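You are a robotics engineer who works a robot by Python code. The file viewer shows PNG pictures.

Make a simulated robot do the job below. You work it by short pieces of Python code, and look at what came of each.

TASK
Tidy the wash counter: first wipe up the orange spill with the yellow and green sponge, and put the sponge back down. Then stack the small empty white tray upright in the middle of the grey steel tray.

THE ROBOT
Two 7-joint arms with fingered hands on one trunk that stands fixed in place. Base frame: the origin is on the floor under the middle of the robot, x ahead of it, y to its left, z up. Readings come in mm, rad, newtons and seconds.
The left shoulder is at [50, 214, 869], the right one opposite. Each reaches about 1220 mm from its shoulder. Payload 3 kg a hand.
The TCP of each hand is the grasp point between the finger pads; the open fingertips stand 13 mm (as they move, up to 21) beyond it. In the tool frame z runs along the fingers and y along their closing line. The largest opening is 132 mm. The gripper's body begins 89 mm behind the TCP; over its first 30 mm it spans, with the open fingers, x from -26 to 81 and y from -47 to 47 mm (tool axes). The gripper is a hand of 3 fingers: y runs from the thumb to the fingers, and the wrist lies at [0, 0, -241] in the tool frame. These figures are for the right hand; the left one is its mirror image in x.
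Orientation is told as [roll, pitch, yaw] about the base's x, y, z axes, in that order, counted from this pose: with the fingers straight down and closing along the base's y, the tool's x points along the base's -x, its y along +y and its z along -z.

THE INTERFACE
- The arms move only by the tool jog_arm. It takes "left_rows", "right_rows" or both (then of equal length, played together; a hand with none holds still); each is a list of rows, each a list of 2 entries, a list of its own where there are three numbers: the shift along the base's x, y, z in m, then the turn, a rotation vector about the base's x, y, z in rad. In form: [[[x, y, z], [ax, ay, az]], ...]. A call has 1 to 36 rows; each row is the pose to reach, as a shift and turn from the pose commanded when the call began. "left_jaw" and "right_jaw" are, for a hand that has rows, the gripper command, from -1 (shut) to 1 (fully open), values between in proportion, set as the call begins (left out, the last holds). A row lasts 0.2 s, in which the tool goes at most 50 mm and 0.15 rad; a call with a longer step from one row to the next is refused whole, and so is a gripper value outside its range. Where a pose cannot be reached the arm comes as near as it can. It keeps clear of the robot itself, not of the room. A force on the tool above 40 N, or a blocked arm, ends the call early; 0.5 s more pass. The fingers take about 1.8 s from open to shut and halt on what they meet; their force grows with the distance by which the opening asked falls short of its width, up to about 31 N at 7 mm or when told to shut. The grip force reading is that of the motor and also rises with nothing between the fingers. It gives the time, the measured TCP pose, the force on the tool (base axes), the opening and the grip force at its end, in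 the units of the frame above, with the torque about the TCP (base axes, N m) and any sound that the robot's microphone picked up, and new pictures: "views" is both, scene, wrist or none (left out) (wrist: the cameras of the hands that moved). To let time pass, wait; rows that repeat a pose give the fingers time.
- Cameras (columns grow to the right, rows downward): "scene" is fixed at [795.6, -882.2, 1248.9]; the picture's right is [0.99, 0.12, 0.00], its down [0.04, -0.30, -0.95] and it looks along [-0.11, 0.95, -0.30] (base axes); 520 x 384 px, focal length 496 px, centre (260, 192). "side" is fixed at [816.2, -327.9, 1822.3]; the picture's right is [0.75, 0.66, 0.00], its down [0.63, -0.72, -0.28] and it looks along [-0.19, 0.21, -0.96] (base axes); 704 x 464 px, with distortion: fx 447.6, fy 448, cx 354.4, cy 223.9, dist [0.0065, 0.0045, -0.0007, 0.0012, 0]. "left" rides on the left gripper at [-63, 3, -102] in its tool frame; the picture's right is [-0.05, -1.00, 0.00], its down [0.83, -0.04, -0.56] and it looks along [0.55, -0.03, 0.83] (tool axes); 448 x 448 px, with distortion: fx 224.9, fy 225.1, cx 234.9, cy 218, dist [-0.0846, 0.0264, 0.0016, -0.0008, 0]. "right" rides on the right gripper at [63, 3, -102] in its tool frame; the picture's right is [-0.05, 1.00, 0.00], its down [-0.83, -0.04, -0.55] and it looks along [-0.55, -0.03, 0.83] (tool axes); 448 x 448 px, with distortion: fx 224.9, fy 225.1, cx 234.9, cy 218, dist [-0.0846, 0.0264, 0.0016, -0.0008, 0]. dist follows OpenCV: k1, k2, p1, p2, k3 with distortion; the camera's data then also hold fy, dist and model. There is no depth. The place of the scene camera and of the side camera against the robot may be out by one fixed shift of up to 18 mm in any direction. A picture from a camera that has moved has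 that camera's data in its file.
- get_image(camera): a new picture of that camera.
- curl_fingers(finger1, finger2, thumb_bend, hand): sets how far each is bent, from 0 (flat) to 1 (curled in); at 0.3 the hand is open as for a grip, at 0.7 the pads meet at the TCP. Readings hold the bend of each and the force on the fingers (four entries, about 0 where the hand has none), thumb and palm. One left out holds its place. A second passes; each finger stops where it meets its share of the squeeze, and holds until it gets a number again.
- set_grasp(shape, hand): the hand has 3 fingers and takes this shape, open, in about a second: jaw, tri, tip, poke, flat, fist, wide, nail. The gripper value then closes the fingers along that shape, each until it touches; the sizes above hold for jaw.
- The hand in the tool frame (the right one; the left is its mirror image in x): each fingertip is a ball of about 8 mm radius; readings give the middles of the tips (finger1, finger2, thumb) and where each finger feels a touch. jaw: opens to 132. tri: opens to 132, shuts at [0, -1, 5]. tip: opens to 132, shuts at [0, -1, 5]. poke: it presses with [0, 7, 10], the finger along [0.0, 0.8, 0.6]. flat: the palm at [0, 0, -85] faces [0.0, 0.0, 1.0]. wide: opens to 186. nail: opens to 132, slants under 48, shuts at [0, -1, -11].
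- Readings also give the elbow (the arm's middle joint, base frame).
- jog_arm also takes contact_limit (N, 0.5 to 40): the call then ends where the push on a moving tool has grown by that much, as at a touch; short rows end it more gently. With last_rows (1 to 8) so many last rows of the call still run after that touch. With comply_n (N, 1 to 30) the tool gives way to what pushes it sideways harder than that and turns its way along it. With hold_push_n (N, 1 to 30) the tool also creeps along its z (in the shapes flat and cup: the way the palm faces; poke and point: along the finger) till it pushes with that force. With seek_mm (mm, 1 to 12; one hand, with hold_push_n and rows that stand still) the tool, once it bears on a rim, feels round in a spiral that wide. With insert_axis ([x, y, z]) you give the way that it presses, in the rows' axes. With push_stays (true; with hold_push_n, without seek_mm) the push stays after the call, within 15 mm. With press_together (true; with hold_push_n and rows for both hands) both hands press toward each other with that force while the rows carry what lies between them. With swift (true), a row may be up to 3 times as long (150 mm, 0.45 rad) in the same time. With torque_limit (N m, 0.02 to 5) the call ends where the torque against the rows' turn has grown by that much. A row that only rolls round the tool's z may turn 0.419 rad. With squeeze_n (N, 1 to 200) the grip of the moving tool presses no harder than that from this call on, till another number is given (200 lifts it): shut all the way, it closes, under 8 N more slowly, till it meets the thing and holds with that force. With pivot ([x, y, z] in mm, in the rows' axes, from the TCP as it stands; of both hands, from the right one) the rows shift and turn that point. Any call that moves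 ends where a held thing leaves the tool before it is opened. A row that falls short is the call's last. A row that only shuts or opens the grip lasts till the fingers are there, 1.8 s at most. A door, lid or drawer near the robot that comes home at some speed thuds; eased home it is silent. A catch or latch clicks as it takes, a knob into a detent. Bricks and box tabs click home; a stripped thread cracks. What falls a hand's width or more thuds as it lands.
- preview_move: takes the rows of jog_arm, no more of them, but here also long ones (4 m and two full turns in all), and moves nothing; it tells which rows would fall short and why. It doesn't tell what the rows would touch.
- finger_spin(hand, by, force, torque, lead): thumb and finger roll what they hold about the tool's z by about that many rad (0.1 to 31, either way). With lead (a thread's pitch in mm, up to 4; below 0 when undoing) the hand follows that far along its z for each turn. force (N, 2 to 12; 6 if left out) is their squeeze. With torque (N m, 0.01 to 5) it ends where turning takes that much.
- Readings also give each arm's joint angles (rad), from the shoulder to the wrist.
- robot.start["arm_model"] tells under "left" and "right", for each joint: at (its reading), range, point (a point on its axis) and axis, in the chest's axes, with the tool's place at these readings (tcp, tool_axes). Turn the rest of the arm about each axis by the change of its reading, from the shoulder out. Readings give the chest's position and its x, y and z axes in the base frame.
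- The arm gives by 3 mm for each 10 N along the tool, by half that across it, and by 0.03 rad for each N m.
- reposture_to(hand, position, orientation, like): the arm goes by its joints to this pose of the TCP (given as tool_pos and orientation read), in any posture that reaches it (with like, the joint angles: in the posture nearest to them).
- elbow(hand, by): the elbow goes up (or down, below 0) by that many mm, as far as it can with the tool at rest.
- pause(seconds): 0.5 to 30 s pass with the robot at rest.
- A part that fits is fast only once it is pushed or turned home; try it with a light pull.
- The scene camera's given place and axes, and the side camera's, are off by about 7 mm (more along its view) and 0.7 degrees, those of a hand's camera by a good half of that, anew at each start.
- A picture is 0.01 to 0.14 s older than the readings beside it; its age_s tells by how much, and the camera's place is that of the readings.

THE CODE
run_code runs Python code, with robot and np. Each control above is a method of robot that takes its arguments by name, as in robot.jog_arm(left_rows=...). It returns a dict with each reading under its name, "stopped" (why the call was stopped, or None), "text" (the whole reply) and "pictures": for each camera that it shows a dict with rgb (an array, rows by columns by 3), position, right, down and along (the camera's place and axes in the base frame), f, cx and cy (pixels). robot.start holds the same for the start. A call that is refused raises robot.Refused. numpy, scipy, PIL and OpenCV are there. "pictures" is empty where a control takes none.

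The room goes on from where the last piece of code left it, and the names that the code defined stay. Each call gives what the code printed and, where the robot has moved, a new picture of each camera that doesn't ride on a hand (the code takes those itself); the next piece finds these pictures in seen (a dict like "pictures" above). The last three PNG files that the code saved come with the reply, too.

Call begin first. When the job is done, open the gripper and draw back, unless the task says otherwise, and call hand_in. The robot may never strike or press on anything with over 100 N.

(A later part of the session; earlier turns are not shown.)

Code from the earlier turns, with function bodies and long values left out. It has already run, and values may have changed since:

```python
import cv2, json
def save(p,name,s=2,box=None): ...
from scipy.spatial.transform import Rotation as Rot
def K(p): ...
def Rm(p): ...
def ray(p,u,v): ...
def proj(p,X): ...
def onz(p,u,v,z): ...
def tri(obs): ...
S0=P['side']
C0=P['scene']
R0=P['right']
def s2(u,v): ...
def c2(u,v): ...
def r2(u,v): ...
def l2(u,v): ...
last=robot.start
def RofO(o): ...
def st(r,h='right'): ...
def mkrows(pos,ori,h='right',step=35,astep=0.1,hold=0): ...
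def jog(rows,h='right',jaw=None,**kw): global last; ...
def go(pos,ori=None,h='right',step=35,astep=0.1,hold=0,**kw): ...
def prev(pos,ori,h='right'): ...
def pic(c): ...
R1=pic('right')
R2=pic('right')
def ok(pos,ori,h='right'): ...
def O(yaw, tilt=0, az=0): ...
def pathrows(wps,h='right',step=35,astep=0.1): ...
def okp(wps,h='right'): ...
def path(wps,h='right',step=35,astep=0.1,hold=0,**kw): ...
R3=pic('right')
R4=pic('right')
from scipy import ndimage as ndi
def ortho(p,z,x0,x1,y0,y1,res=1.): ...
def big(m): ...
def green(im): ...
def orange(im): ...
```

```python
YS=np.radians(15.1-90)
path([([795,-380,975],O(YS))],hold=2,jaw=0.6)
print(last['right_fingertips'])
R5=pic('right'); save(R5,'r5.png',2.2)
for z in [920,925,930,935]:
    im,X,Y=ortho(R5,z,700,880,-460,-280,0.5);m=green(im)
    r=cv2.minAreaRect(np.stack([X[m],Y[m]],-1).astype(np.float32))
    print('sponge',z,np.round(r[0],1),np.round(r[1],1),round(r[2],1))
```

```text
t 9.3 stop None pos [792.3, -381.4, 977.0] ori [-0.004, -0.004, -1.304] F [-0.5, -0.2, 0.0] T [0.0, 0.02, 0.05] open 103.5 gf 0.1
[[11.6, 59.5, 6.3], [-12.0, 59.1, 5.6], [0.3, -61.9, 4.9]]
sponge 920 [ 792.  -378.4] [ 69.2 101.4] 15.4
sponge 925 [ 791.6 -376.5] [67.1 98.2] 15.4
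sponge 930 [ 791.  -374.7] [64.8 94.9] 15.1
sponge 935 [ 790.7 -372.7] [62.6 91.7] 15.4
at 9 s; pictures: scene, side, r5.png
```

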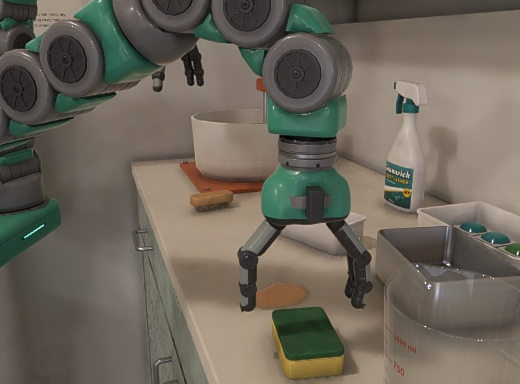

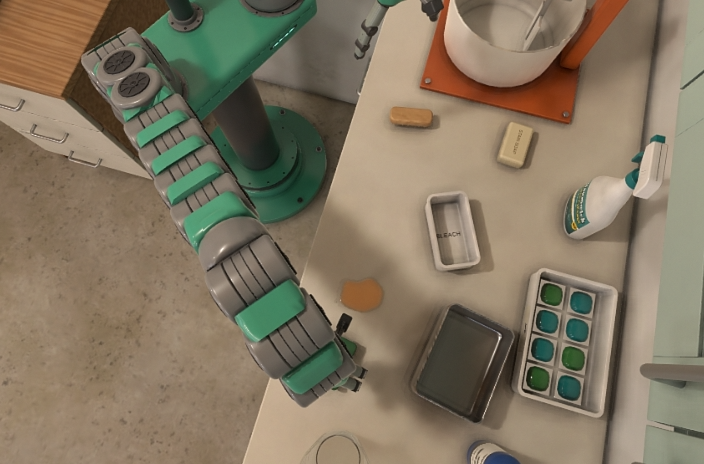

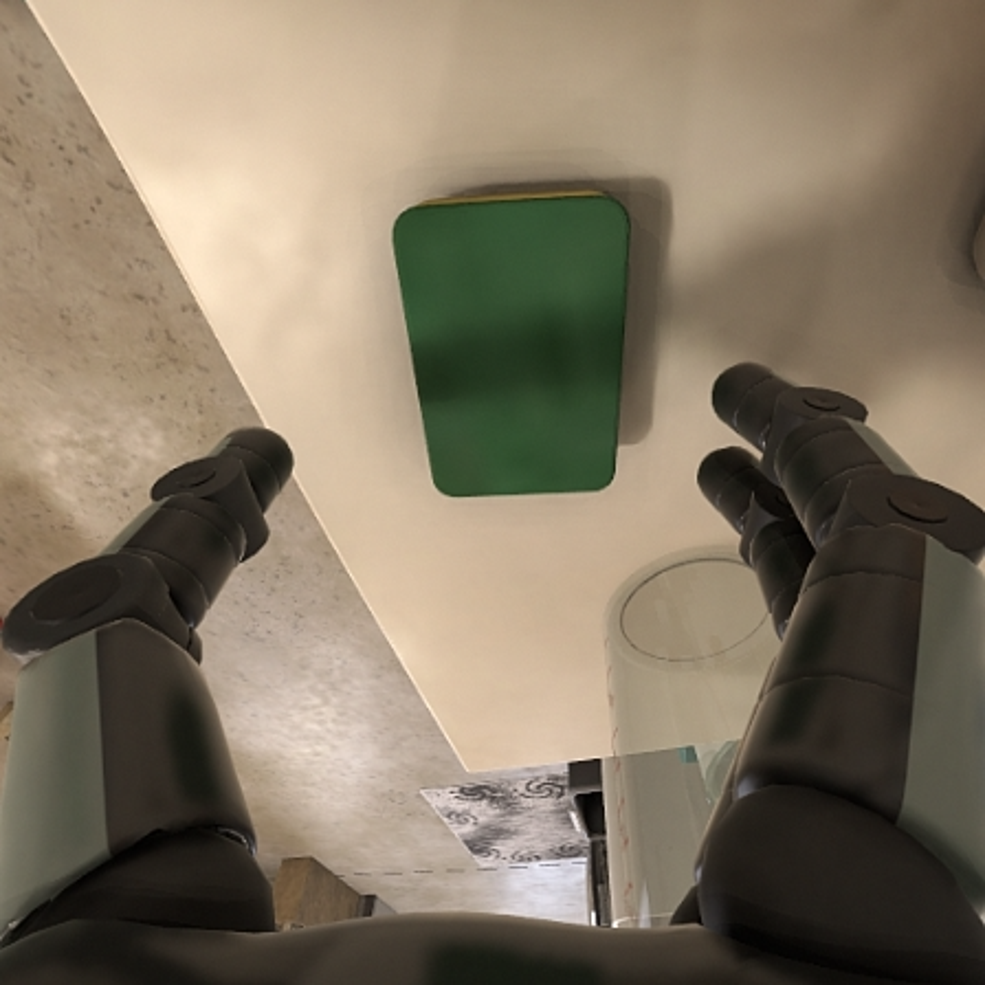

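```python
path([([793,-378,935],O(YS))],step=20,hold=1)
path([([793,-378,900],O(YS))],step=4,contact_limit=3)
print(last['right_fingertips'],last['right_finger forces'])
R6=pic('right'); save(R6,'r6.png',2.2)
```

```text
t 10.3 stop None pos [794.1, -376.2, 933.3] ori [0.007, 0.006, -1.314] F [1.0, -0.5, -0.8] T [0.02, -0.01, 0.01] open 103.1 gf 0.1
t 12.2 stop stopped in row 7 (right hand): the force on the tool changed by as much as was asked; the commanded pose now lies on the row's line, as far along as the tool got pos [796.0, -377.6, 913.3] ori [0.005, 0.0, -1.305] F [-0.4, -0.7, 0.2] T [0.04, -0.03, 0.02] open 102.9 gf 0.1
[[11.9, 60.9, 5.5], [-12.2, 60.8, 5.1], [0.3, -62.4, 4.1]] [0.3, 0.2, 0.0, 0.1, 0.0, 0.1]
at 12 s; pictures: scene, side, r6.png
```

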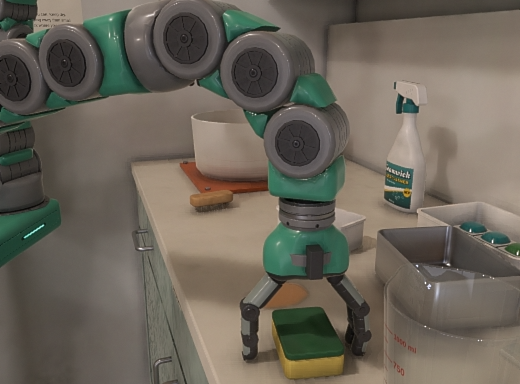

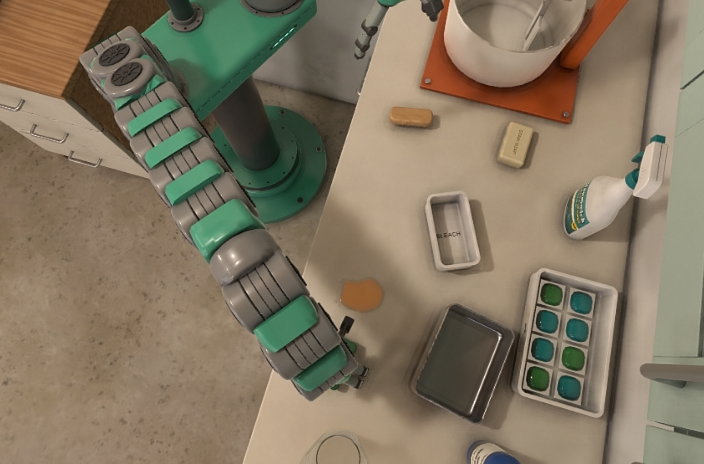

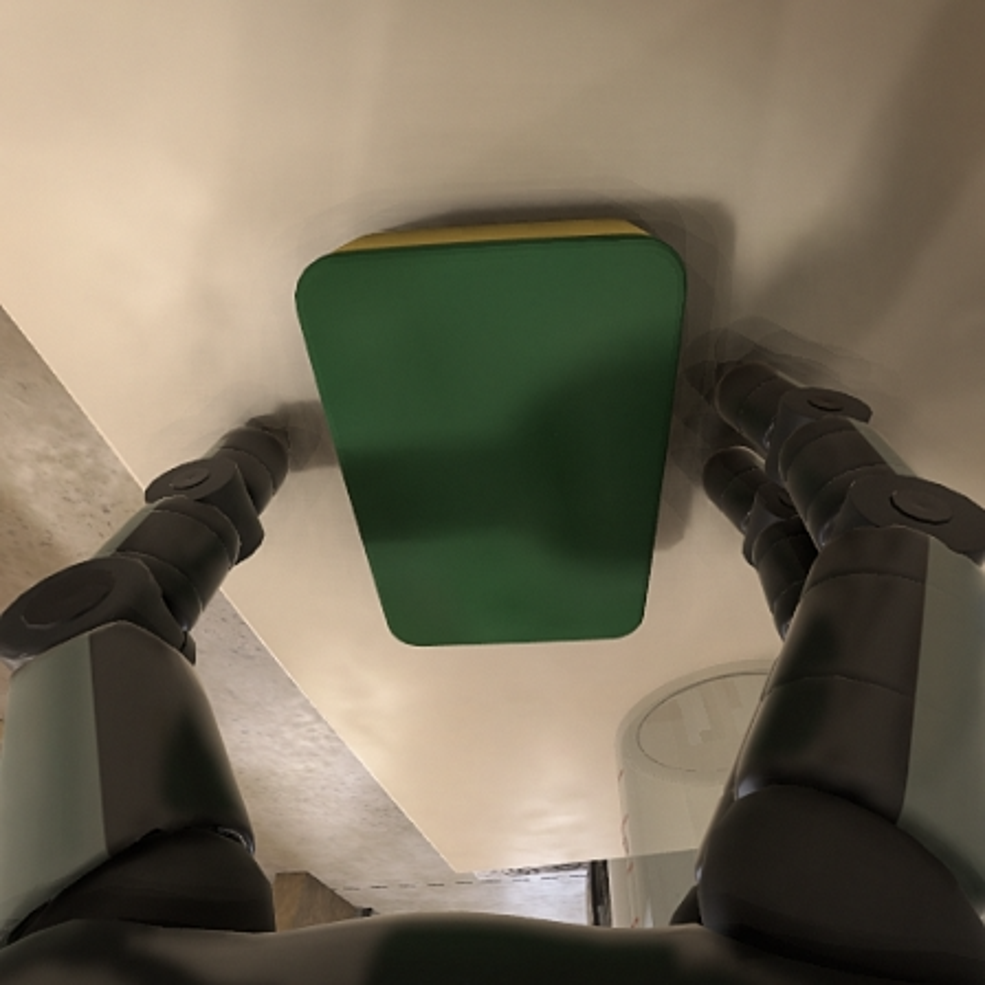

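```python
ZT=900
path([([793,-377,922],O(YS))],step=5,hold=2)
jog([[[0,0,0],[0,0,0]]]*8,jaw=-1,squeeze_n=15)
print(last['right_fingertips'],last['right_finger forces'],last['right_bend'])
GP=np.array(last['right_tool_pos']);GO=last['right_orientation']
R7=pic('right'); save(R7,'r7.png',2.2)
save(pic('scene'),'c.png',4,(200,250,420,384))
```

```text
t 13.1 stop None pos [792.9, -378.1, 921.6] ori [-0.003, -0.001, -1.305] F [0.2, -0.2, 0.5] T [-0.01, -0.01, 0.0] open 102.9 gf 0.1
t 17.0 stop None pos [792.7, -378.0, 921.6] ori [-0.005, -0.001, -1.305] F [0.8, -0.3, 0.2] T [0.01, 0.04, -0.01] open 49.0 gf 0.1
[[11.9, 20.6, 6.4], [-11.6, 20.4, 5.9], [-0.3, -48.3, 3.6]] [0.1, 0.0, 0.0, 0.0, 0.0, 0.0] [0.63, 0.62, 0.47]
at 17 s; pictures: scene, side, r7.png, c.png
```

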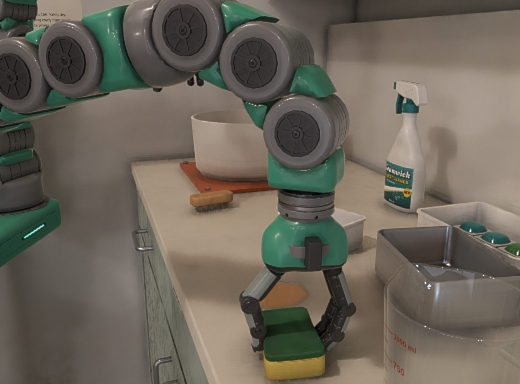

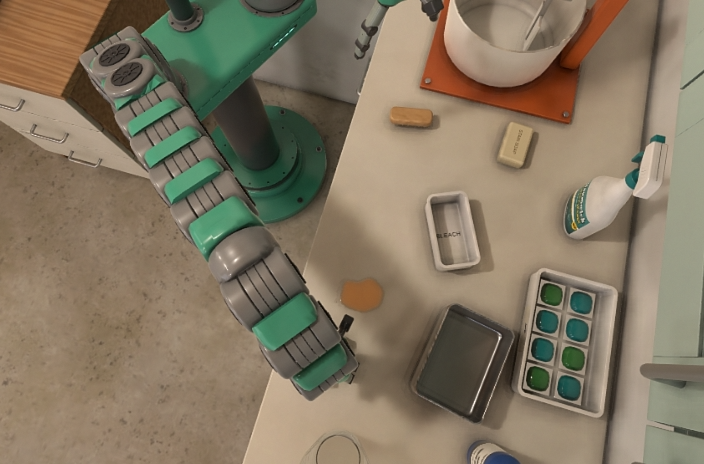

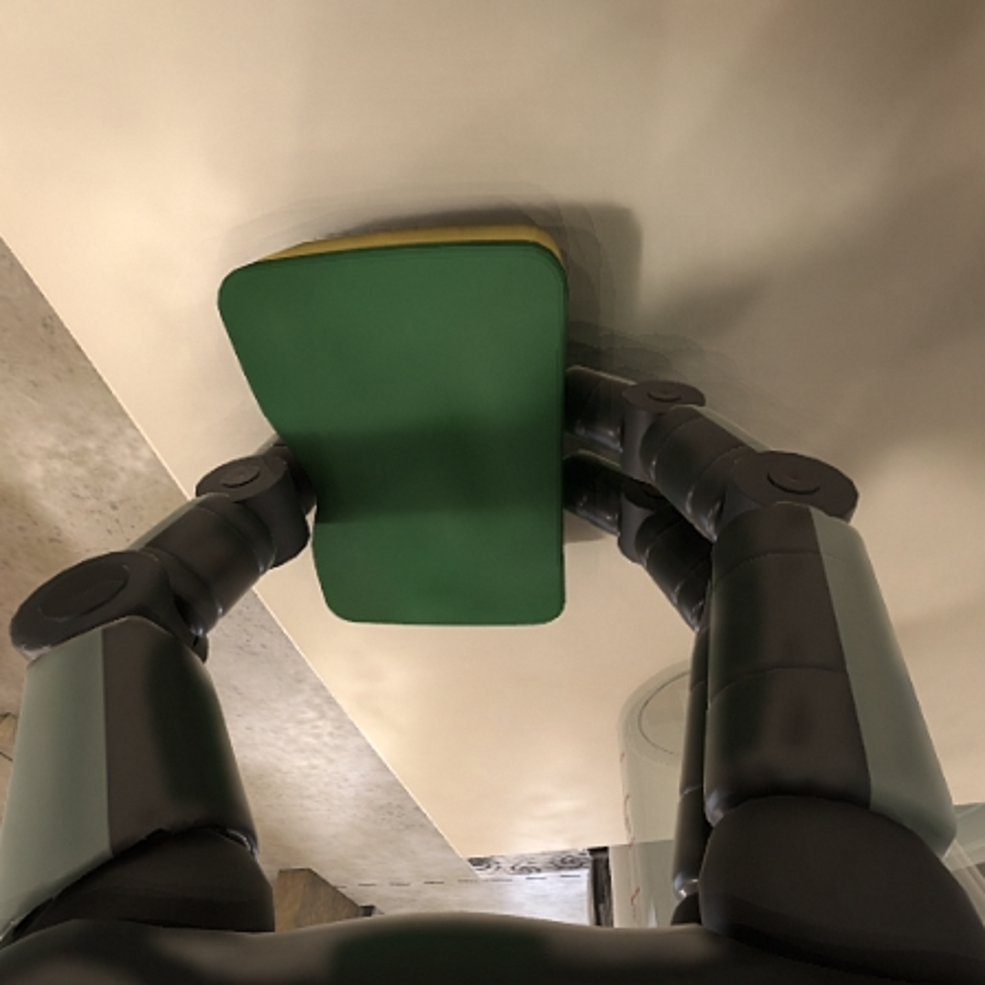

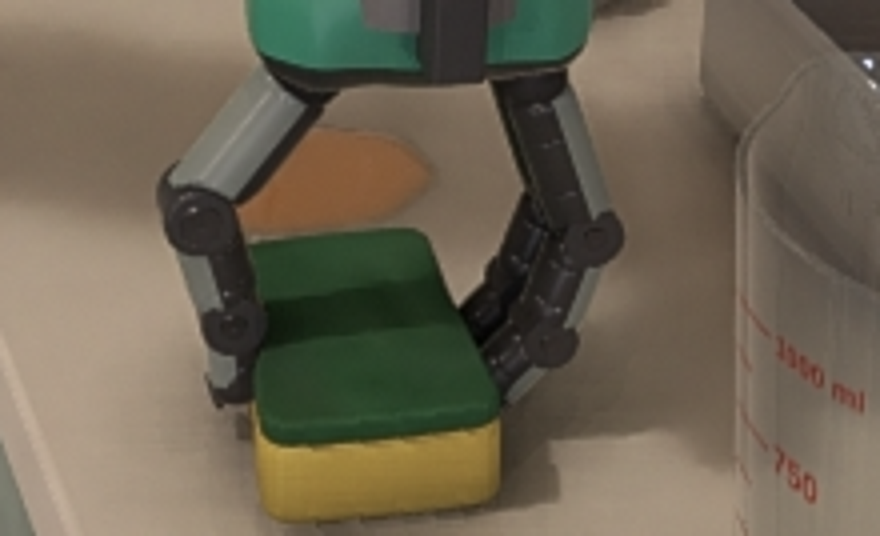

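```python
print(last['text'])
path([([793,-378,950],O(YS))],step=8,hold=2)
print(last['right_fingertips'],last['right_finger forces'],last['right_bend'])
R8=pic('right'); save(R8,'r8.png',2.2)
save(pic('scene'),'c.png',4,(200,230,420,384))
```

```text
t: 17.0
left_tool_pos: [520.6, 115.3, 1169.7]
left_orientation: [0.0, 0.001, -0.25]
left_ft_force: [1.0, 0.3, 0.2]
left_mean force: [-0.14, -0.08, 0.01]
left_torque: [-0.01, 0.02, -0.01]
left_opening: 131.9
left_grasp_force: 0.1
left_shape: jaw
left_bend: [0.3, 0.3, 0.3]
left_finger forces: [0.1, 0.1, 0.0, 0.1, 0.0, 0.0]
left_fingertips: [[-12.2, 74.5, 4.7], [11.9, 73.7, 5.0], [0.4, -75.1, 4.5]]
left_joint angles: [-0.206, 0.079, 0.0, 0.288, 0.0, 0.586, 1.527]
left_elbow: [274.9, 164.5, 1478.6]
right_tool_pos: [792.7, -378.0, 921.6]
right_orientation: [-0.005, -0.001, -1.305]
right_ft_force: [0.8, -0.3, 0.2]
right_mean force: [-0.07, 0.1, 0.05]
right_torque: [0.01, 0.04, -0.01]
right_opening: 49.0
right_grasp_force: 0.1
right_shape: jaw
right_bend: [0.63, 0.62, 0.47]
right_finger forces: [0.1, 0.0, 0.0, 0.0, 0.0, 0.0]
right_fingertips: [[11.9, 20.6, 6.4], [-11.6, 20.4, 5.9], [-0.3, -48.3, 3.6]]
right_joint angles: [0.18, 0.394, 0.023, 0.047, -0.019, 0.59, -0.492]
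right_elbow: [550.0, -318.6, 1228.6]
right joints allow a turn about the tool's z of: [3.491, -2.618]
chest position: [0.5, 0.1, 953.4]
chest axes: [[1.0, 0.0, 0.0], [0.0, 1.0, 0.0], [0.0, 0.0, 1.0]]
t 18.7 stop None pos [792.6, -379.5, 951.0] ori [-0.004, 0.001, -1.314] F [-0.2, -0.7, -0.3] T [0.0, 0.01, -0.01] open 34.4 gf 15.5
[[12.2, 4.5, 6.3], [-12.0, 5.1, 5.4], [0.3, -51.3, 4.2]] [0.1, 0.1, 0.0, 0.0, 0.0, 0.0] [0.71, 0.71, 0.46]
at 19 s; pictures: scene, side, r8.png, c.png
```

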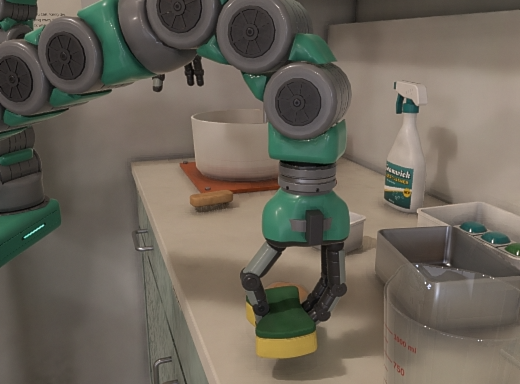

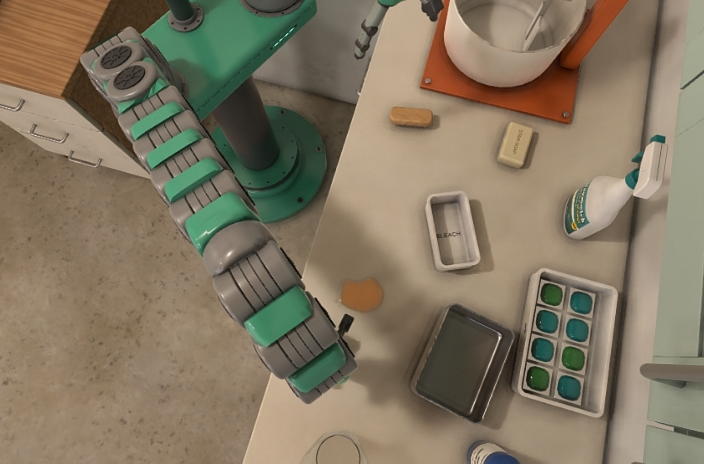

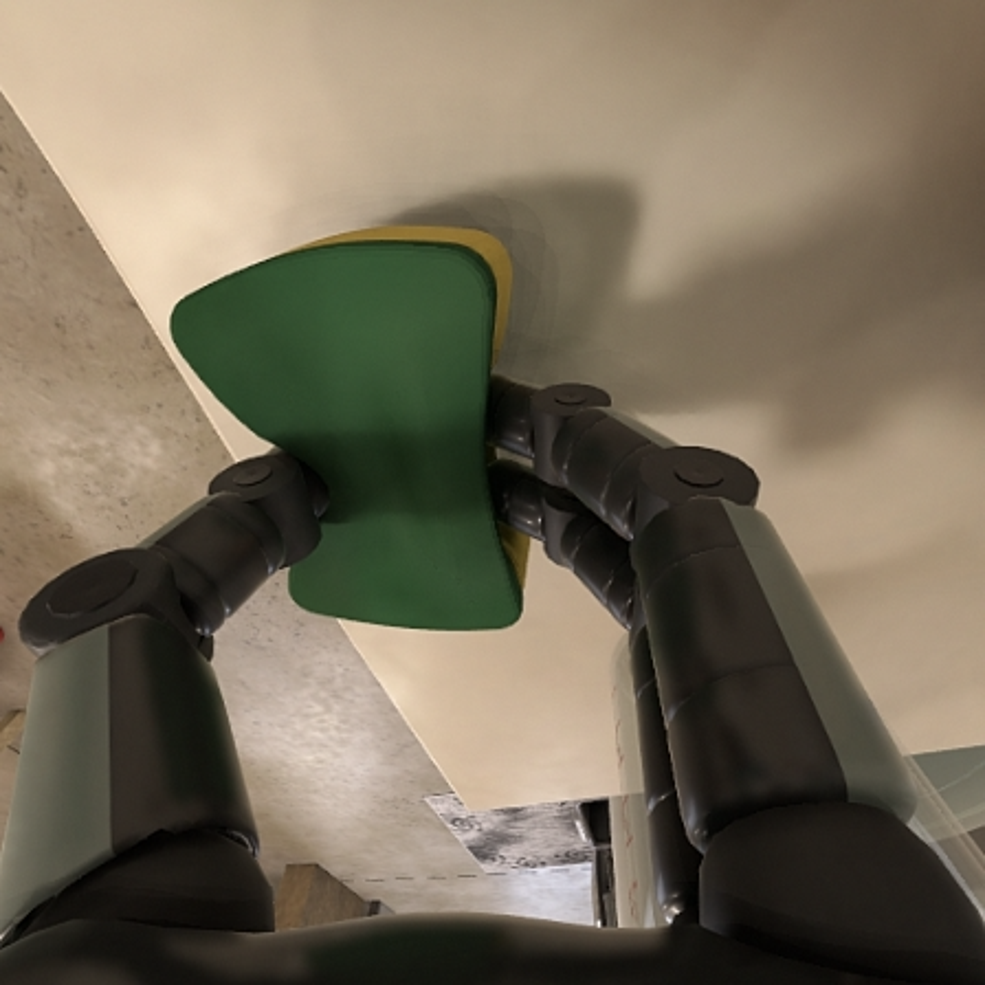

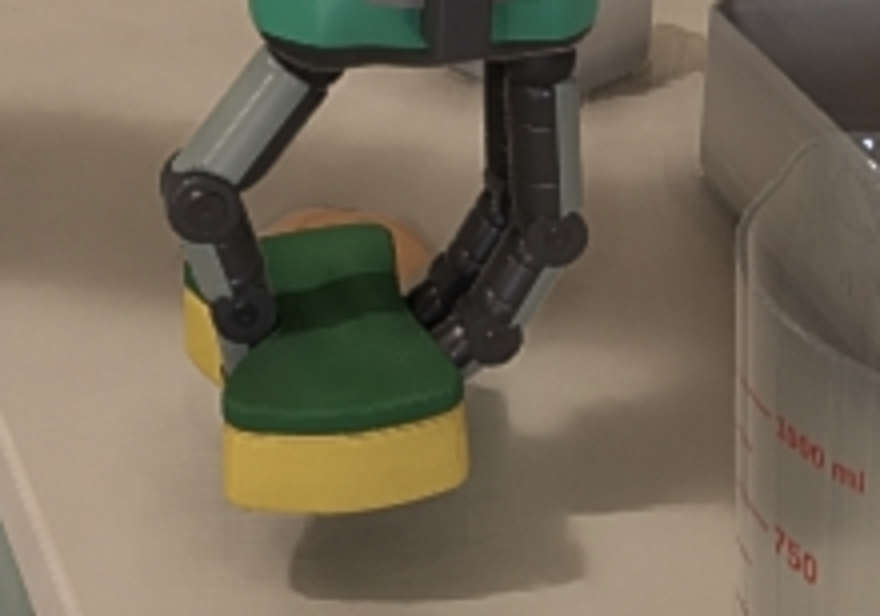

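```python
ty=np.array([np.cos(np.radians(15.1)),np.sin(np.radians(15.1)),0]); tx=np.array([-ty[1],ty[0],0])
SP=np.array([793,-377.5,0.])
path([(SP+ty*18+[0,0,940],O(YS)),(SP+ty*18+[0,0,922],O(YS))],step=6,hold=2)
jog([[[0,0,0],[0,0,0]]]*6,jaw=0.65)
path([(SP+[0,0,922]+ty*8,O(YS))],step=6,hold=2)
print(last['right_fingertips'],last['right_finger forces'],last['right_bend'])
R9=pic('right'); save(R9,'r9.png',2.2)
def spg(p,z=930,box=(680,900,-470,-280)):
    im,X,Y=ortho(p,z,*box,0.5);m=green(im)
    r=cv2.minAreaRect(np.stack([X[m],Y[m]],-1).astype(np.float32))
    print('sponge',z,np.round(r[0],1),np.round(r[1],1),round(r[2],1));return r
spg(R9);spg(R6)
```

```text
t 20.9 stop None pos [809.7, -370.1, 924.3] ori [0.003, 0.0, -1.305] F [-0.8, 0.2, 1.1] T [-0.04, 0.0, 0.03] open 24.3 gf 14.9
t 23.3 stop None pos [809.8, -370.1, 924.1] ori [0.003, 0.0, -1.305] F [0.0, -0.3, 0.4] T [0.02, 0.0, 0.0] open 109.7 gf 0.1
t 24.2 stop None pos [801.7, -376.2, 917.7] ori [0.002, 0.002, -1.305] F [-0.1, -0.6, -0.3] T [0.03, -0.03, -0.01] open 109.7 gf 0.1
[[12.0, 63.2, 4.7], [-11.6, 62.0, 5.0], [-0.4, -63.8, 3.7]] [0.1, 0.0, 0.1, 0.0, 0.1, 0.0] [0.37, 0.37, 0.37]
sponge 930 [ 788.8 -375.8] [66.4 97.6] 14.9
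sponge 930 [ 791.2 -376.5] [67.1 98.8] 15.3
at 24 s; pictures: scene, side, r9.png
```

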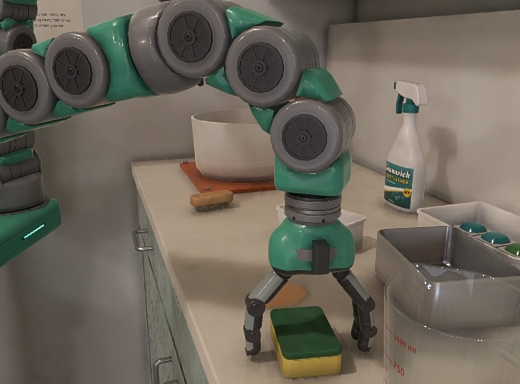

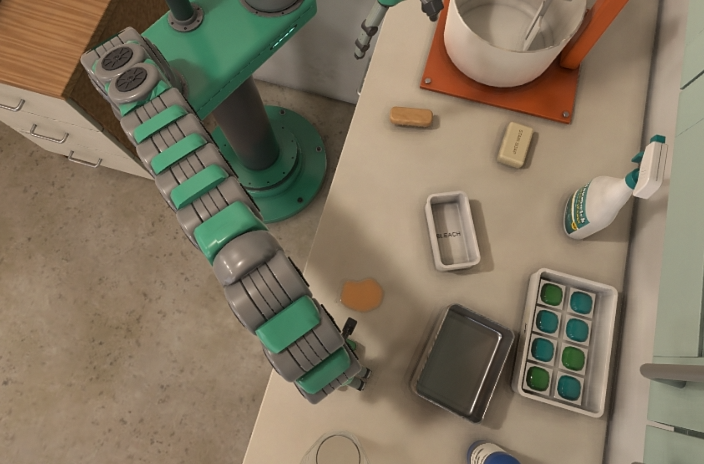

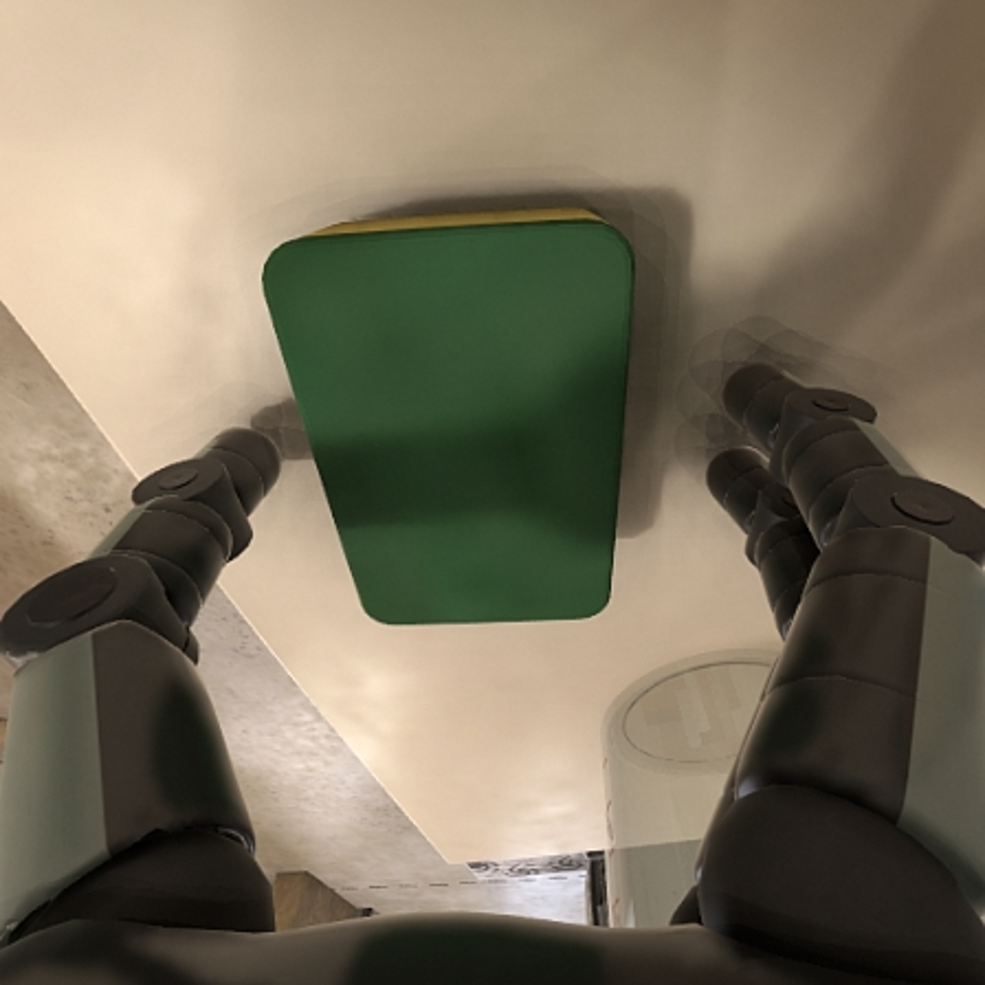

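```python
path([([790.5,-377,921.5],O(YS))],step=6,hold=2)
jog([[[0,0,0],[0,0,0]]]*10,jaw=-0.27,squeeze_n=15)
print(last['right_fingertips'],last['right_finger forces'],last['right_bend'])
pz=robot.pause(seconds=2); last=pz; st(last)
print(last['right_fingertips'],last['right_finger forces'],last['right_bend'])
R7=pic('right'); save(R7,'r7.png',2.2); spg(R7)
save(pic('scene'),'c.png',4,(200,250,420,384))
```

```text
t 25.1 stop None pos [789.4, -377.8, 925.1] ori [0.002, 0.0, -1.305] F [0.1, 0.3, 0.0] T [0.01, 0.01, 0.0] open 109.7 gf 0.1
t 28.5 stop None pos [789.5, -377.7, 925.1] ori [0.002, 0.002, -1.305] F [-1.7, -0.2, 0.6] T [0.01, 0.03, 0.03] open 44.4 gf 0.7
[[11.6, 27.2, 6.6], [-11.4, 27.2, 6.1], [-0.6, -37.0, 3.9]] [0.0, 0.0, 0.1, 0.0, 0.0, 0.0] [0.58, 0.58, 0.53]
t 30.5 stop None pos [789.5, -377.7, 925.1] ori [0.002, 0.002, -1.305] F [0.7, -0.4, 0.4] T [0.0, 0.01, 0.0] open 44.4 gf 0.4
[[11.6, 27.2, 6.6], [-12.7, 28.4, 6.7], [-0.6, -37.0, 3.9]] [0.0, 0.0, 0.0, 0.1, 0.0, 0.0] [0.58, 0.58, 0.53]
sponge 930 [ 779.3 -375.9] [72.3 98.5] 15.3
at 31 s; pictures: scene, side, r7.png, c.png
```

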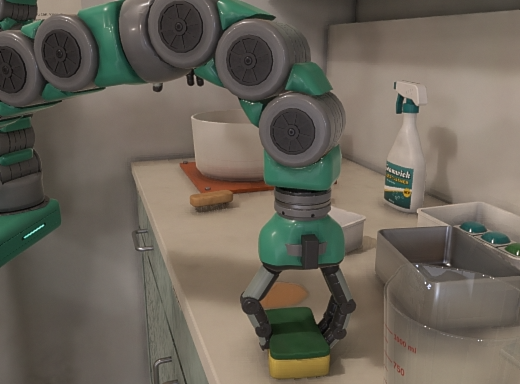

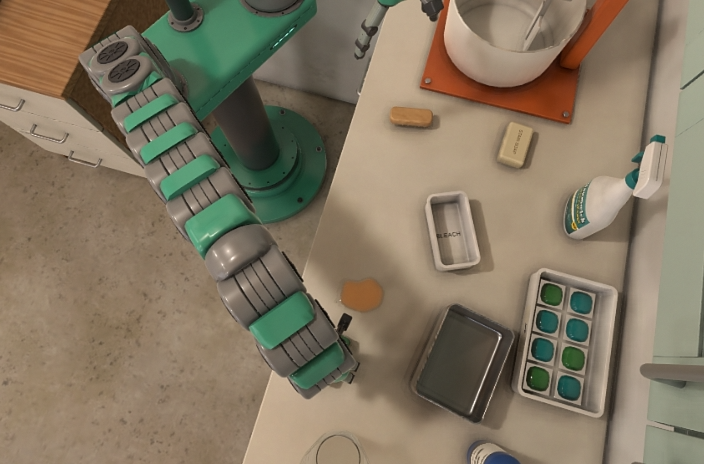

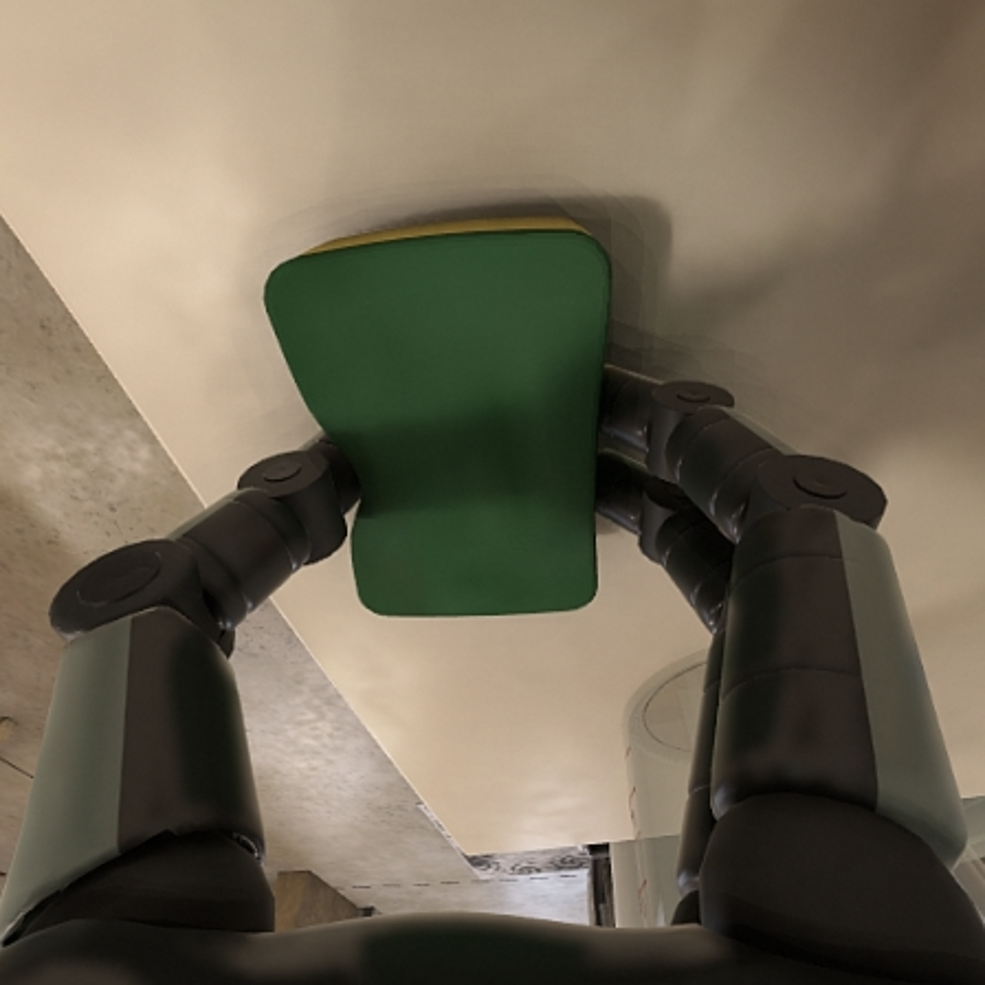

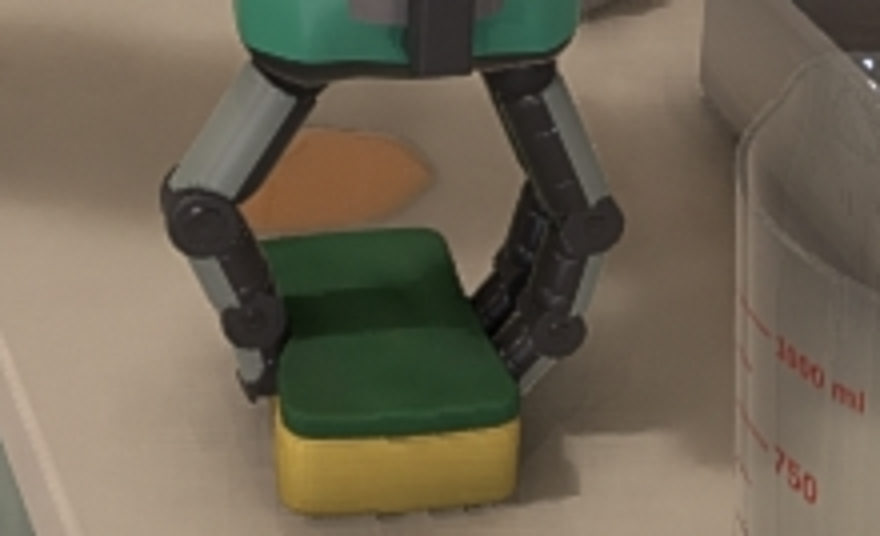

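```python
CMD={'p':np.array(last['right_tool_pos'])+[0.5,0,-1.0],'r':RofO(O(YS))}
def pathrows(wps,h='right',step=35,astep=0.1):
    if h=='right': p0=CMD['p'];r0=CMD['r']
    else: p0=np.array(last[h+'_tool_pos']);r0=RofO(last[h+'_orientation'])
    p=p0.copy();r=r0;rows=[]
    for pos,ori in wps:
        pos=np.array(pos,float);r1=RofO(ori) if ori is not None else r
        d=pos-p;rv=(r1*r.inv()).as_rotvec()
        n=int(max(1,np.ceil(np.linalg.norm(d)/step),np.ceil(np.linalg.norm(rv)/astep)))
        for i in range(1,n+1):
            rows.append([list(map(float,(p+d*i/n-p0)/1000)),list(map(float,(Rot.from_rotvec(rv*i/n)*r*r0.inv()).as_rotvec()))])
        p=pos;r=r1
    return rows
def resync():
    CMD['p']=np.array(last['right_tool_pos']);CMD['r']=RofO(last['right_orientation'])
def path(wps,h='right',step=35,astep=0.1,hold=0,**kw):
    rows=pathrows(wps,h,step,astep); rows+= [rows[-1]]*hold
    r=jog(rows,h,**kw); bad=False
    for l in r['text'].split('\n'):
        if 'reach' in l or 'short' in l: print('  !!',l); bad=True
    if h=='right':
        if r['stopped'] or bad: resync()
        else:
            CMD['p']=CMD['p']+np.array(rows[-1][0])*1000;CMD['r']=Rot.from_rotvec(rows[-1][1])*CMD['r']
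            if 'hold_push_n' in kw: CMD['p'][2]=last['right_tool_pos'][2]
    return r
print('edge',onz(R4,*(np.array([300,380])/2.2),900),onz(R4,*(np.array([150,50])/2.2),900))
path([([790,-377,960],O(YS))],step=10,hold=2)
save(pic('scene'),'c.png',4,(200,230,420,384))
path([([758,-243,960],O(YS))],step=20,hold=2)
R10=pic('right'); save(R10,'r10.png',2.2)
```

```text
edge [ 644.315 -321.888  900.   ] [ 590.731 -202.665  900.   ]
t 31.8 stop None pos [788.8, -377.6, 960.6] ori [0.002, 0.002, -1.305] F [0.1, 0.2, -0.2] T [-0.02, 0.01, 0.02] open 44.4 gf 0.5
t 33.7 stop None pos [759.9, -244.4, 957.9] ori [0.002, 0.0, -1.305] F [0.0, 0.1, -0.1] T [0.01, -0.02, -0.03] open 44.4 gf 0.8
at 34 s; pictures: scene, side, c.png, r10.png
```

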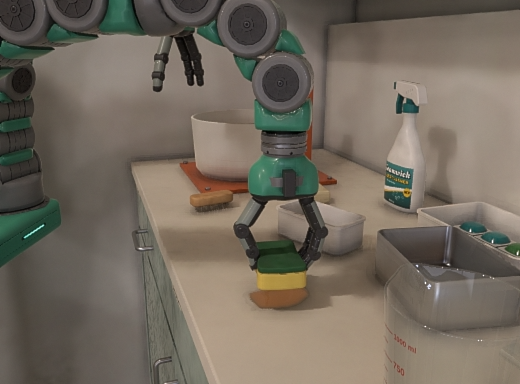

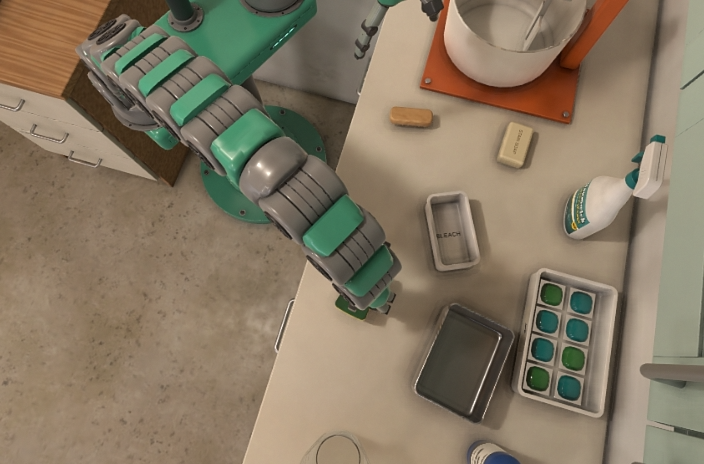

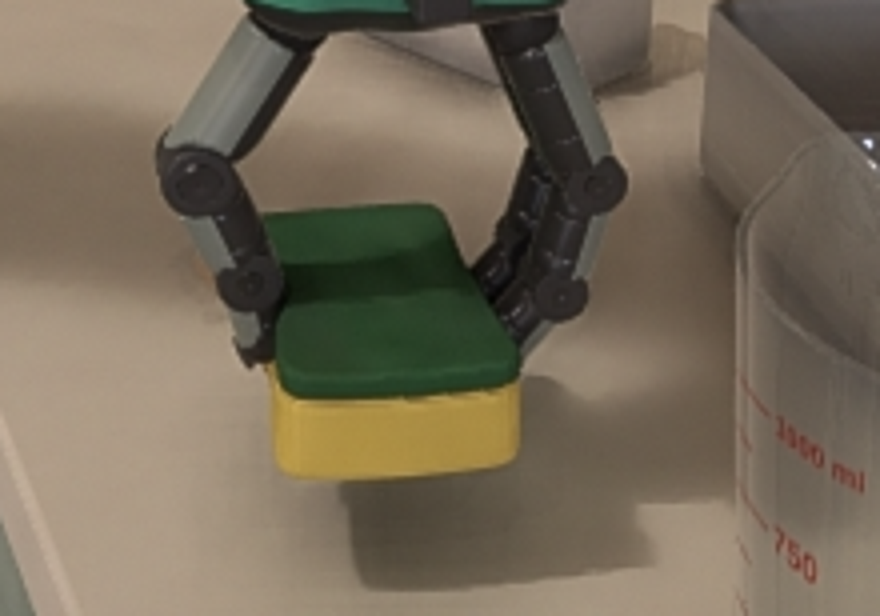

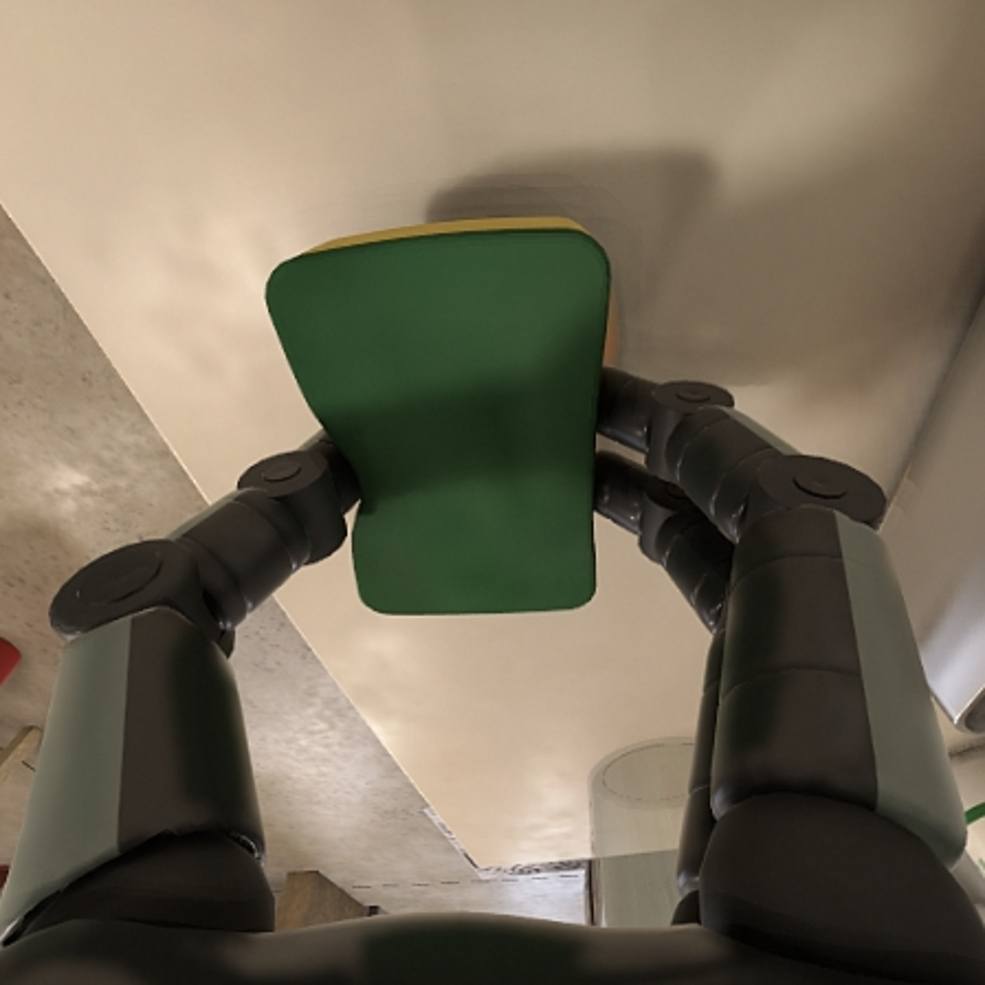

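```python
path([([758,-243,932],O(YS))],step=10,hold=1)
for z in [926,924,922,920]:
    path([([758,-243,z],O(YS))],step=3,hold=3)
    print(last['right_mean force'])
    if last['right_mean force'][2]>3.5: break
last=robot.pause(seconds=2);st(last)
R10=pic('right'); save(R10,'r10.png',2.2)
save(pic('scene'),'c.png',4,(180,210,400,350))
```

```text
t 35.0 stop None pos [757.3, -242.6, 930.3] ori [0.002, 0.002, -1.305] F [1.0, -0.2, 1.0] T [0.0, 0.0, -0.01] open 44.4 gf 0.8
t 36.0 stop None pos [758.1, -244.3, 924.5] ori [0.002, 0.0, -1.305] F [-0.1, -0.4, 0.3] T [-0.01, -0.01, -0.03] open 44.4 gf 0.9
[-0.19, -0.09, -0.06]
t 36.9 stop None pos [758.0, -243.9, 923.2] ori [0.002, 0.0, -1.305] F [-0.6, -1.0, 0.3] T [0.0, 0.01, 0.02] open 44.4 gf 0.8
[0.03, -0.29, 0.95]
t 37.8 stop None pos [757.8, -243.0, 922.8] ori [0.002, 0.0, -1.305] F [1.2, -0.3, 2.0] T [-0.03, 0.0, -0.03] open 44.4 gf 0.6
[0.4, -0.54, 1.91]
t 38.7 stop None pos [757.0, -242.1, 921.7] ori [0.002, 0.002, -1.305] F [0.1, 0.3, 3.0] T [0.0, 0.01, 0.01] open 44.4 gf 1.1
[0.56, -0.26, 3.53]
t 40.7 stop None pos [757.0, -242.1, 921.7] ori [0.002, 0.002, -1.305] F [0.2, -1.1, 3.8] T [-0.01, 0.0, -0.01] open 44.4 gf 0.4
at 41 s; pictures: scene, side, r10.png, c.png
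```

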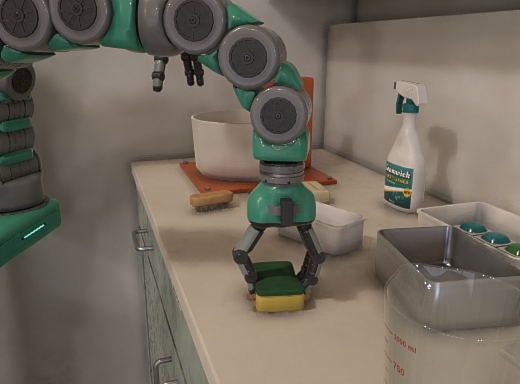

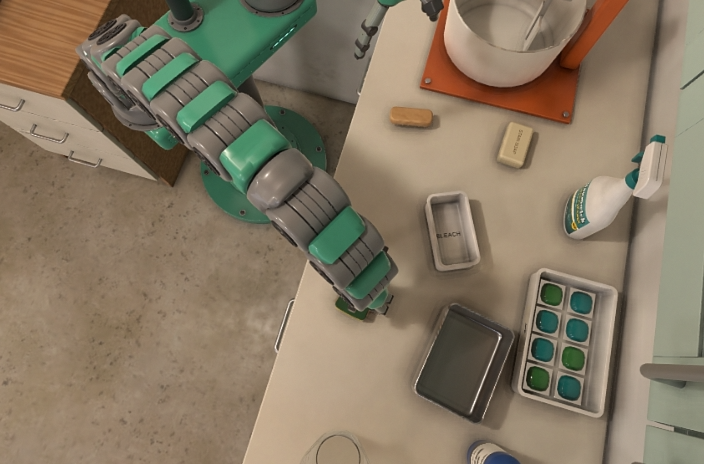

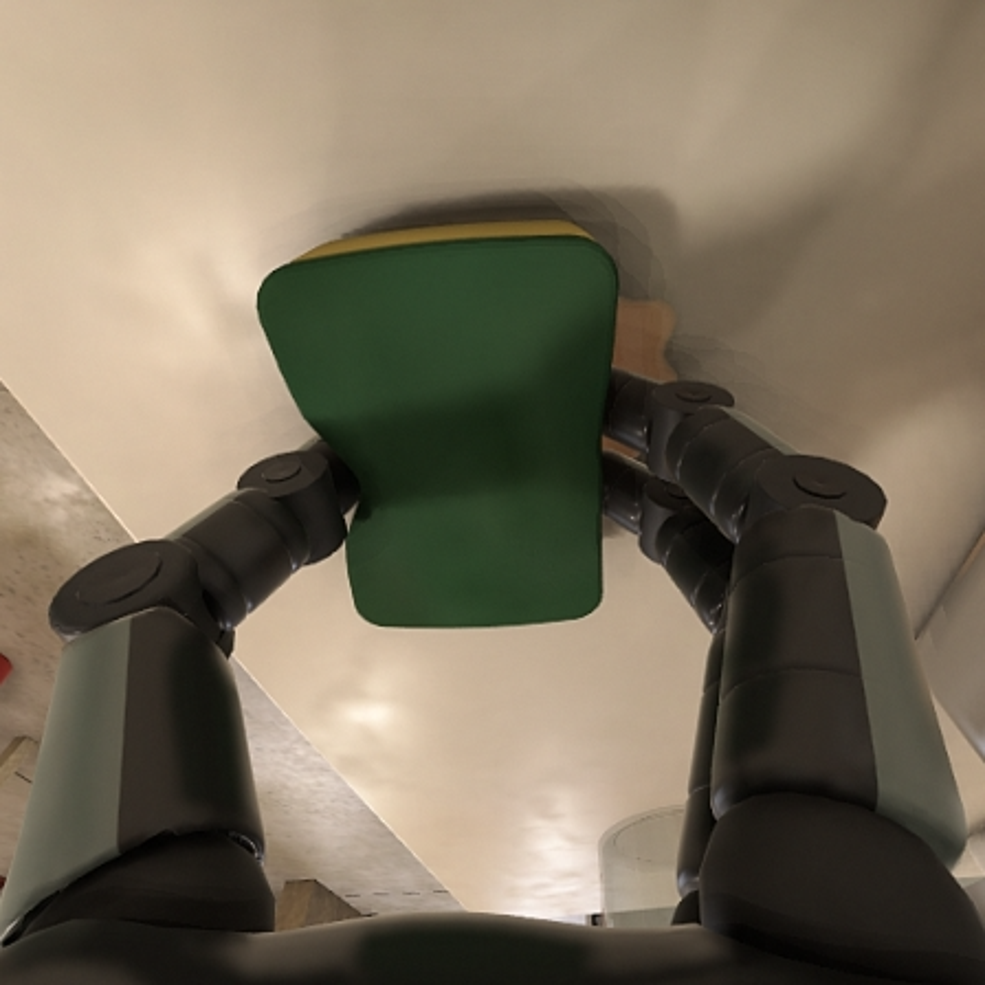

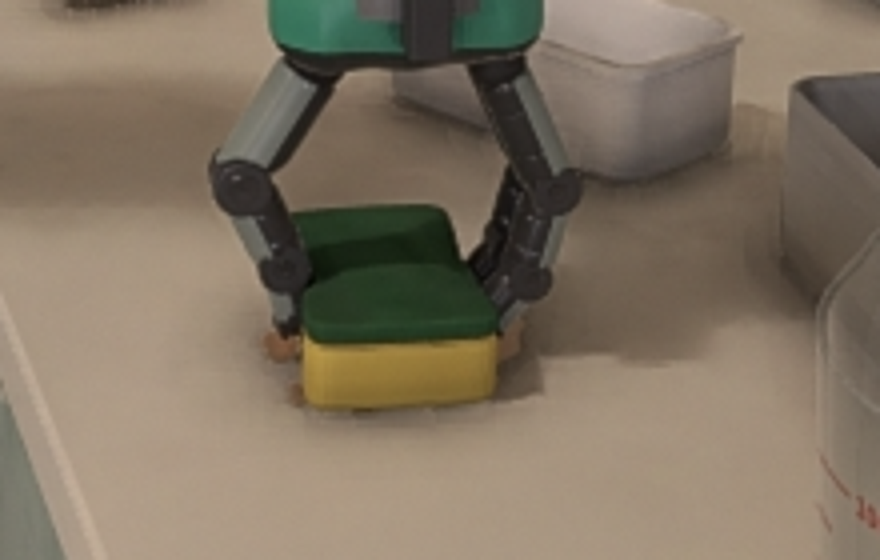

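```python
c=np.array([757,-243,920.])
def circ(r0,r1,n,a0=0,turns=1,c=c):
    return [(c+(r0+(r1-r0)*i/n)*np.array([np.cos(a0+2*np.pi*turns*i/n),np.sin(a0+2*np.pi*turns*i/n),0]),O(YS)) for i in range(1,n+1)]
path(circ(0,22,24),step=12)
path(circ(22,34,30),step=12)
path(circ(34,34,32),step=12)
path([(c,O(YS))],step=8,hold=2)
path([(c+[0,0,40],O(YS))],step=8)
path([([785,-345,975],O(YS))],step=20,hold=2)
R11=pic('right'); save(R11,'r11.png',2.2)
save(pic('scene'),'c.png',4,(180,210,400,384))
```

```text
t 45.8 stop None pos [778.7, -244.4, 920.1] ori [0.001, 0.0, -1.305] F [-0.5, -2.1, 3.0] T [-0.02, 0.03, -0.01] open 44.4 gf 0.3
t 52.3 stop None pos [790.4, -244.0, 919.6] ori [0.001, 0.0, -1.305] F [-0.6, -1.6, 3.1] T [0.02, 0.02, 0.02] open 44.4 gf 0.5
t 59.2 stop None pos [791.0, -242.3, 920.4] ori [0.002, 0.0, -1.305] F [0.4, -0.8, 1.9] T [0.0, -0.01, 0.04] open 44.3 gf 0.7
t 60.6 stop None pos [756.9, -242.7, 918.8] ori [0.001, 0.002, -1.307] F [2.5, 0.6, 3.4] T [0.02, -0.05, -0.03] open 44.3 gf 0.6
t 62.1 stop None pos [757.7, -243.2, 958.0] ori [0.001, -0.002, -1.306] F [0.3, 0.2, -0.4] T [-0.02, -0.02, -0.04] open 44.4 gf 0.8
t 63.7 stop None pos [782.3, -345.2, 973.8] ori [0.001, 0.0, -1.306] F [0.8, -0.3, -0.3] T [0.01, -0.01, 0.03] open 44.4 gf 0.2
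at 64 s; pictures: scene, side, r11.png, c.png
```

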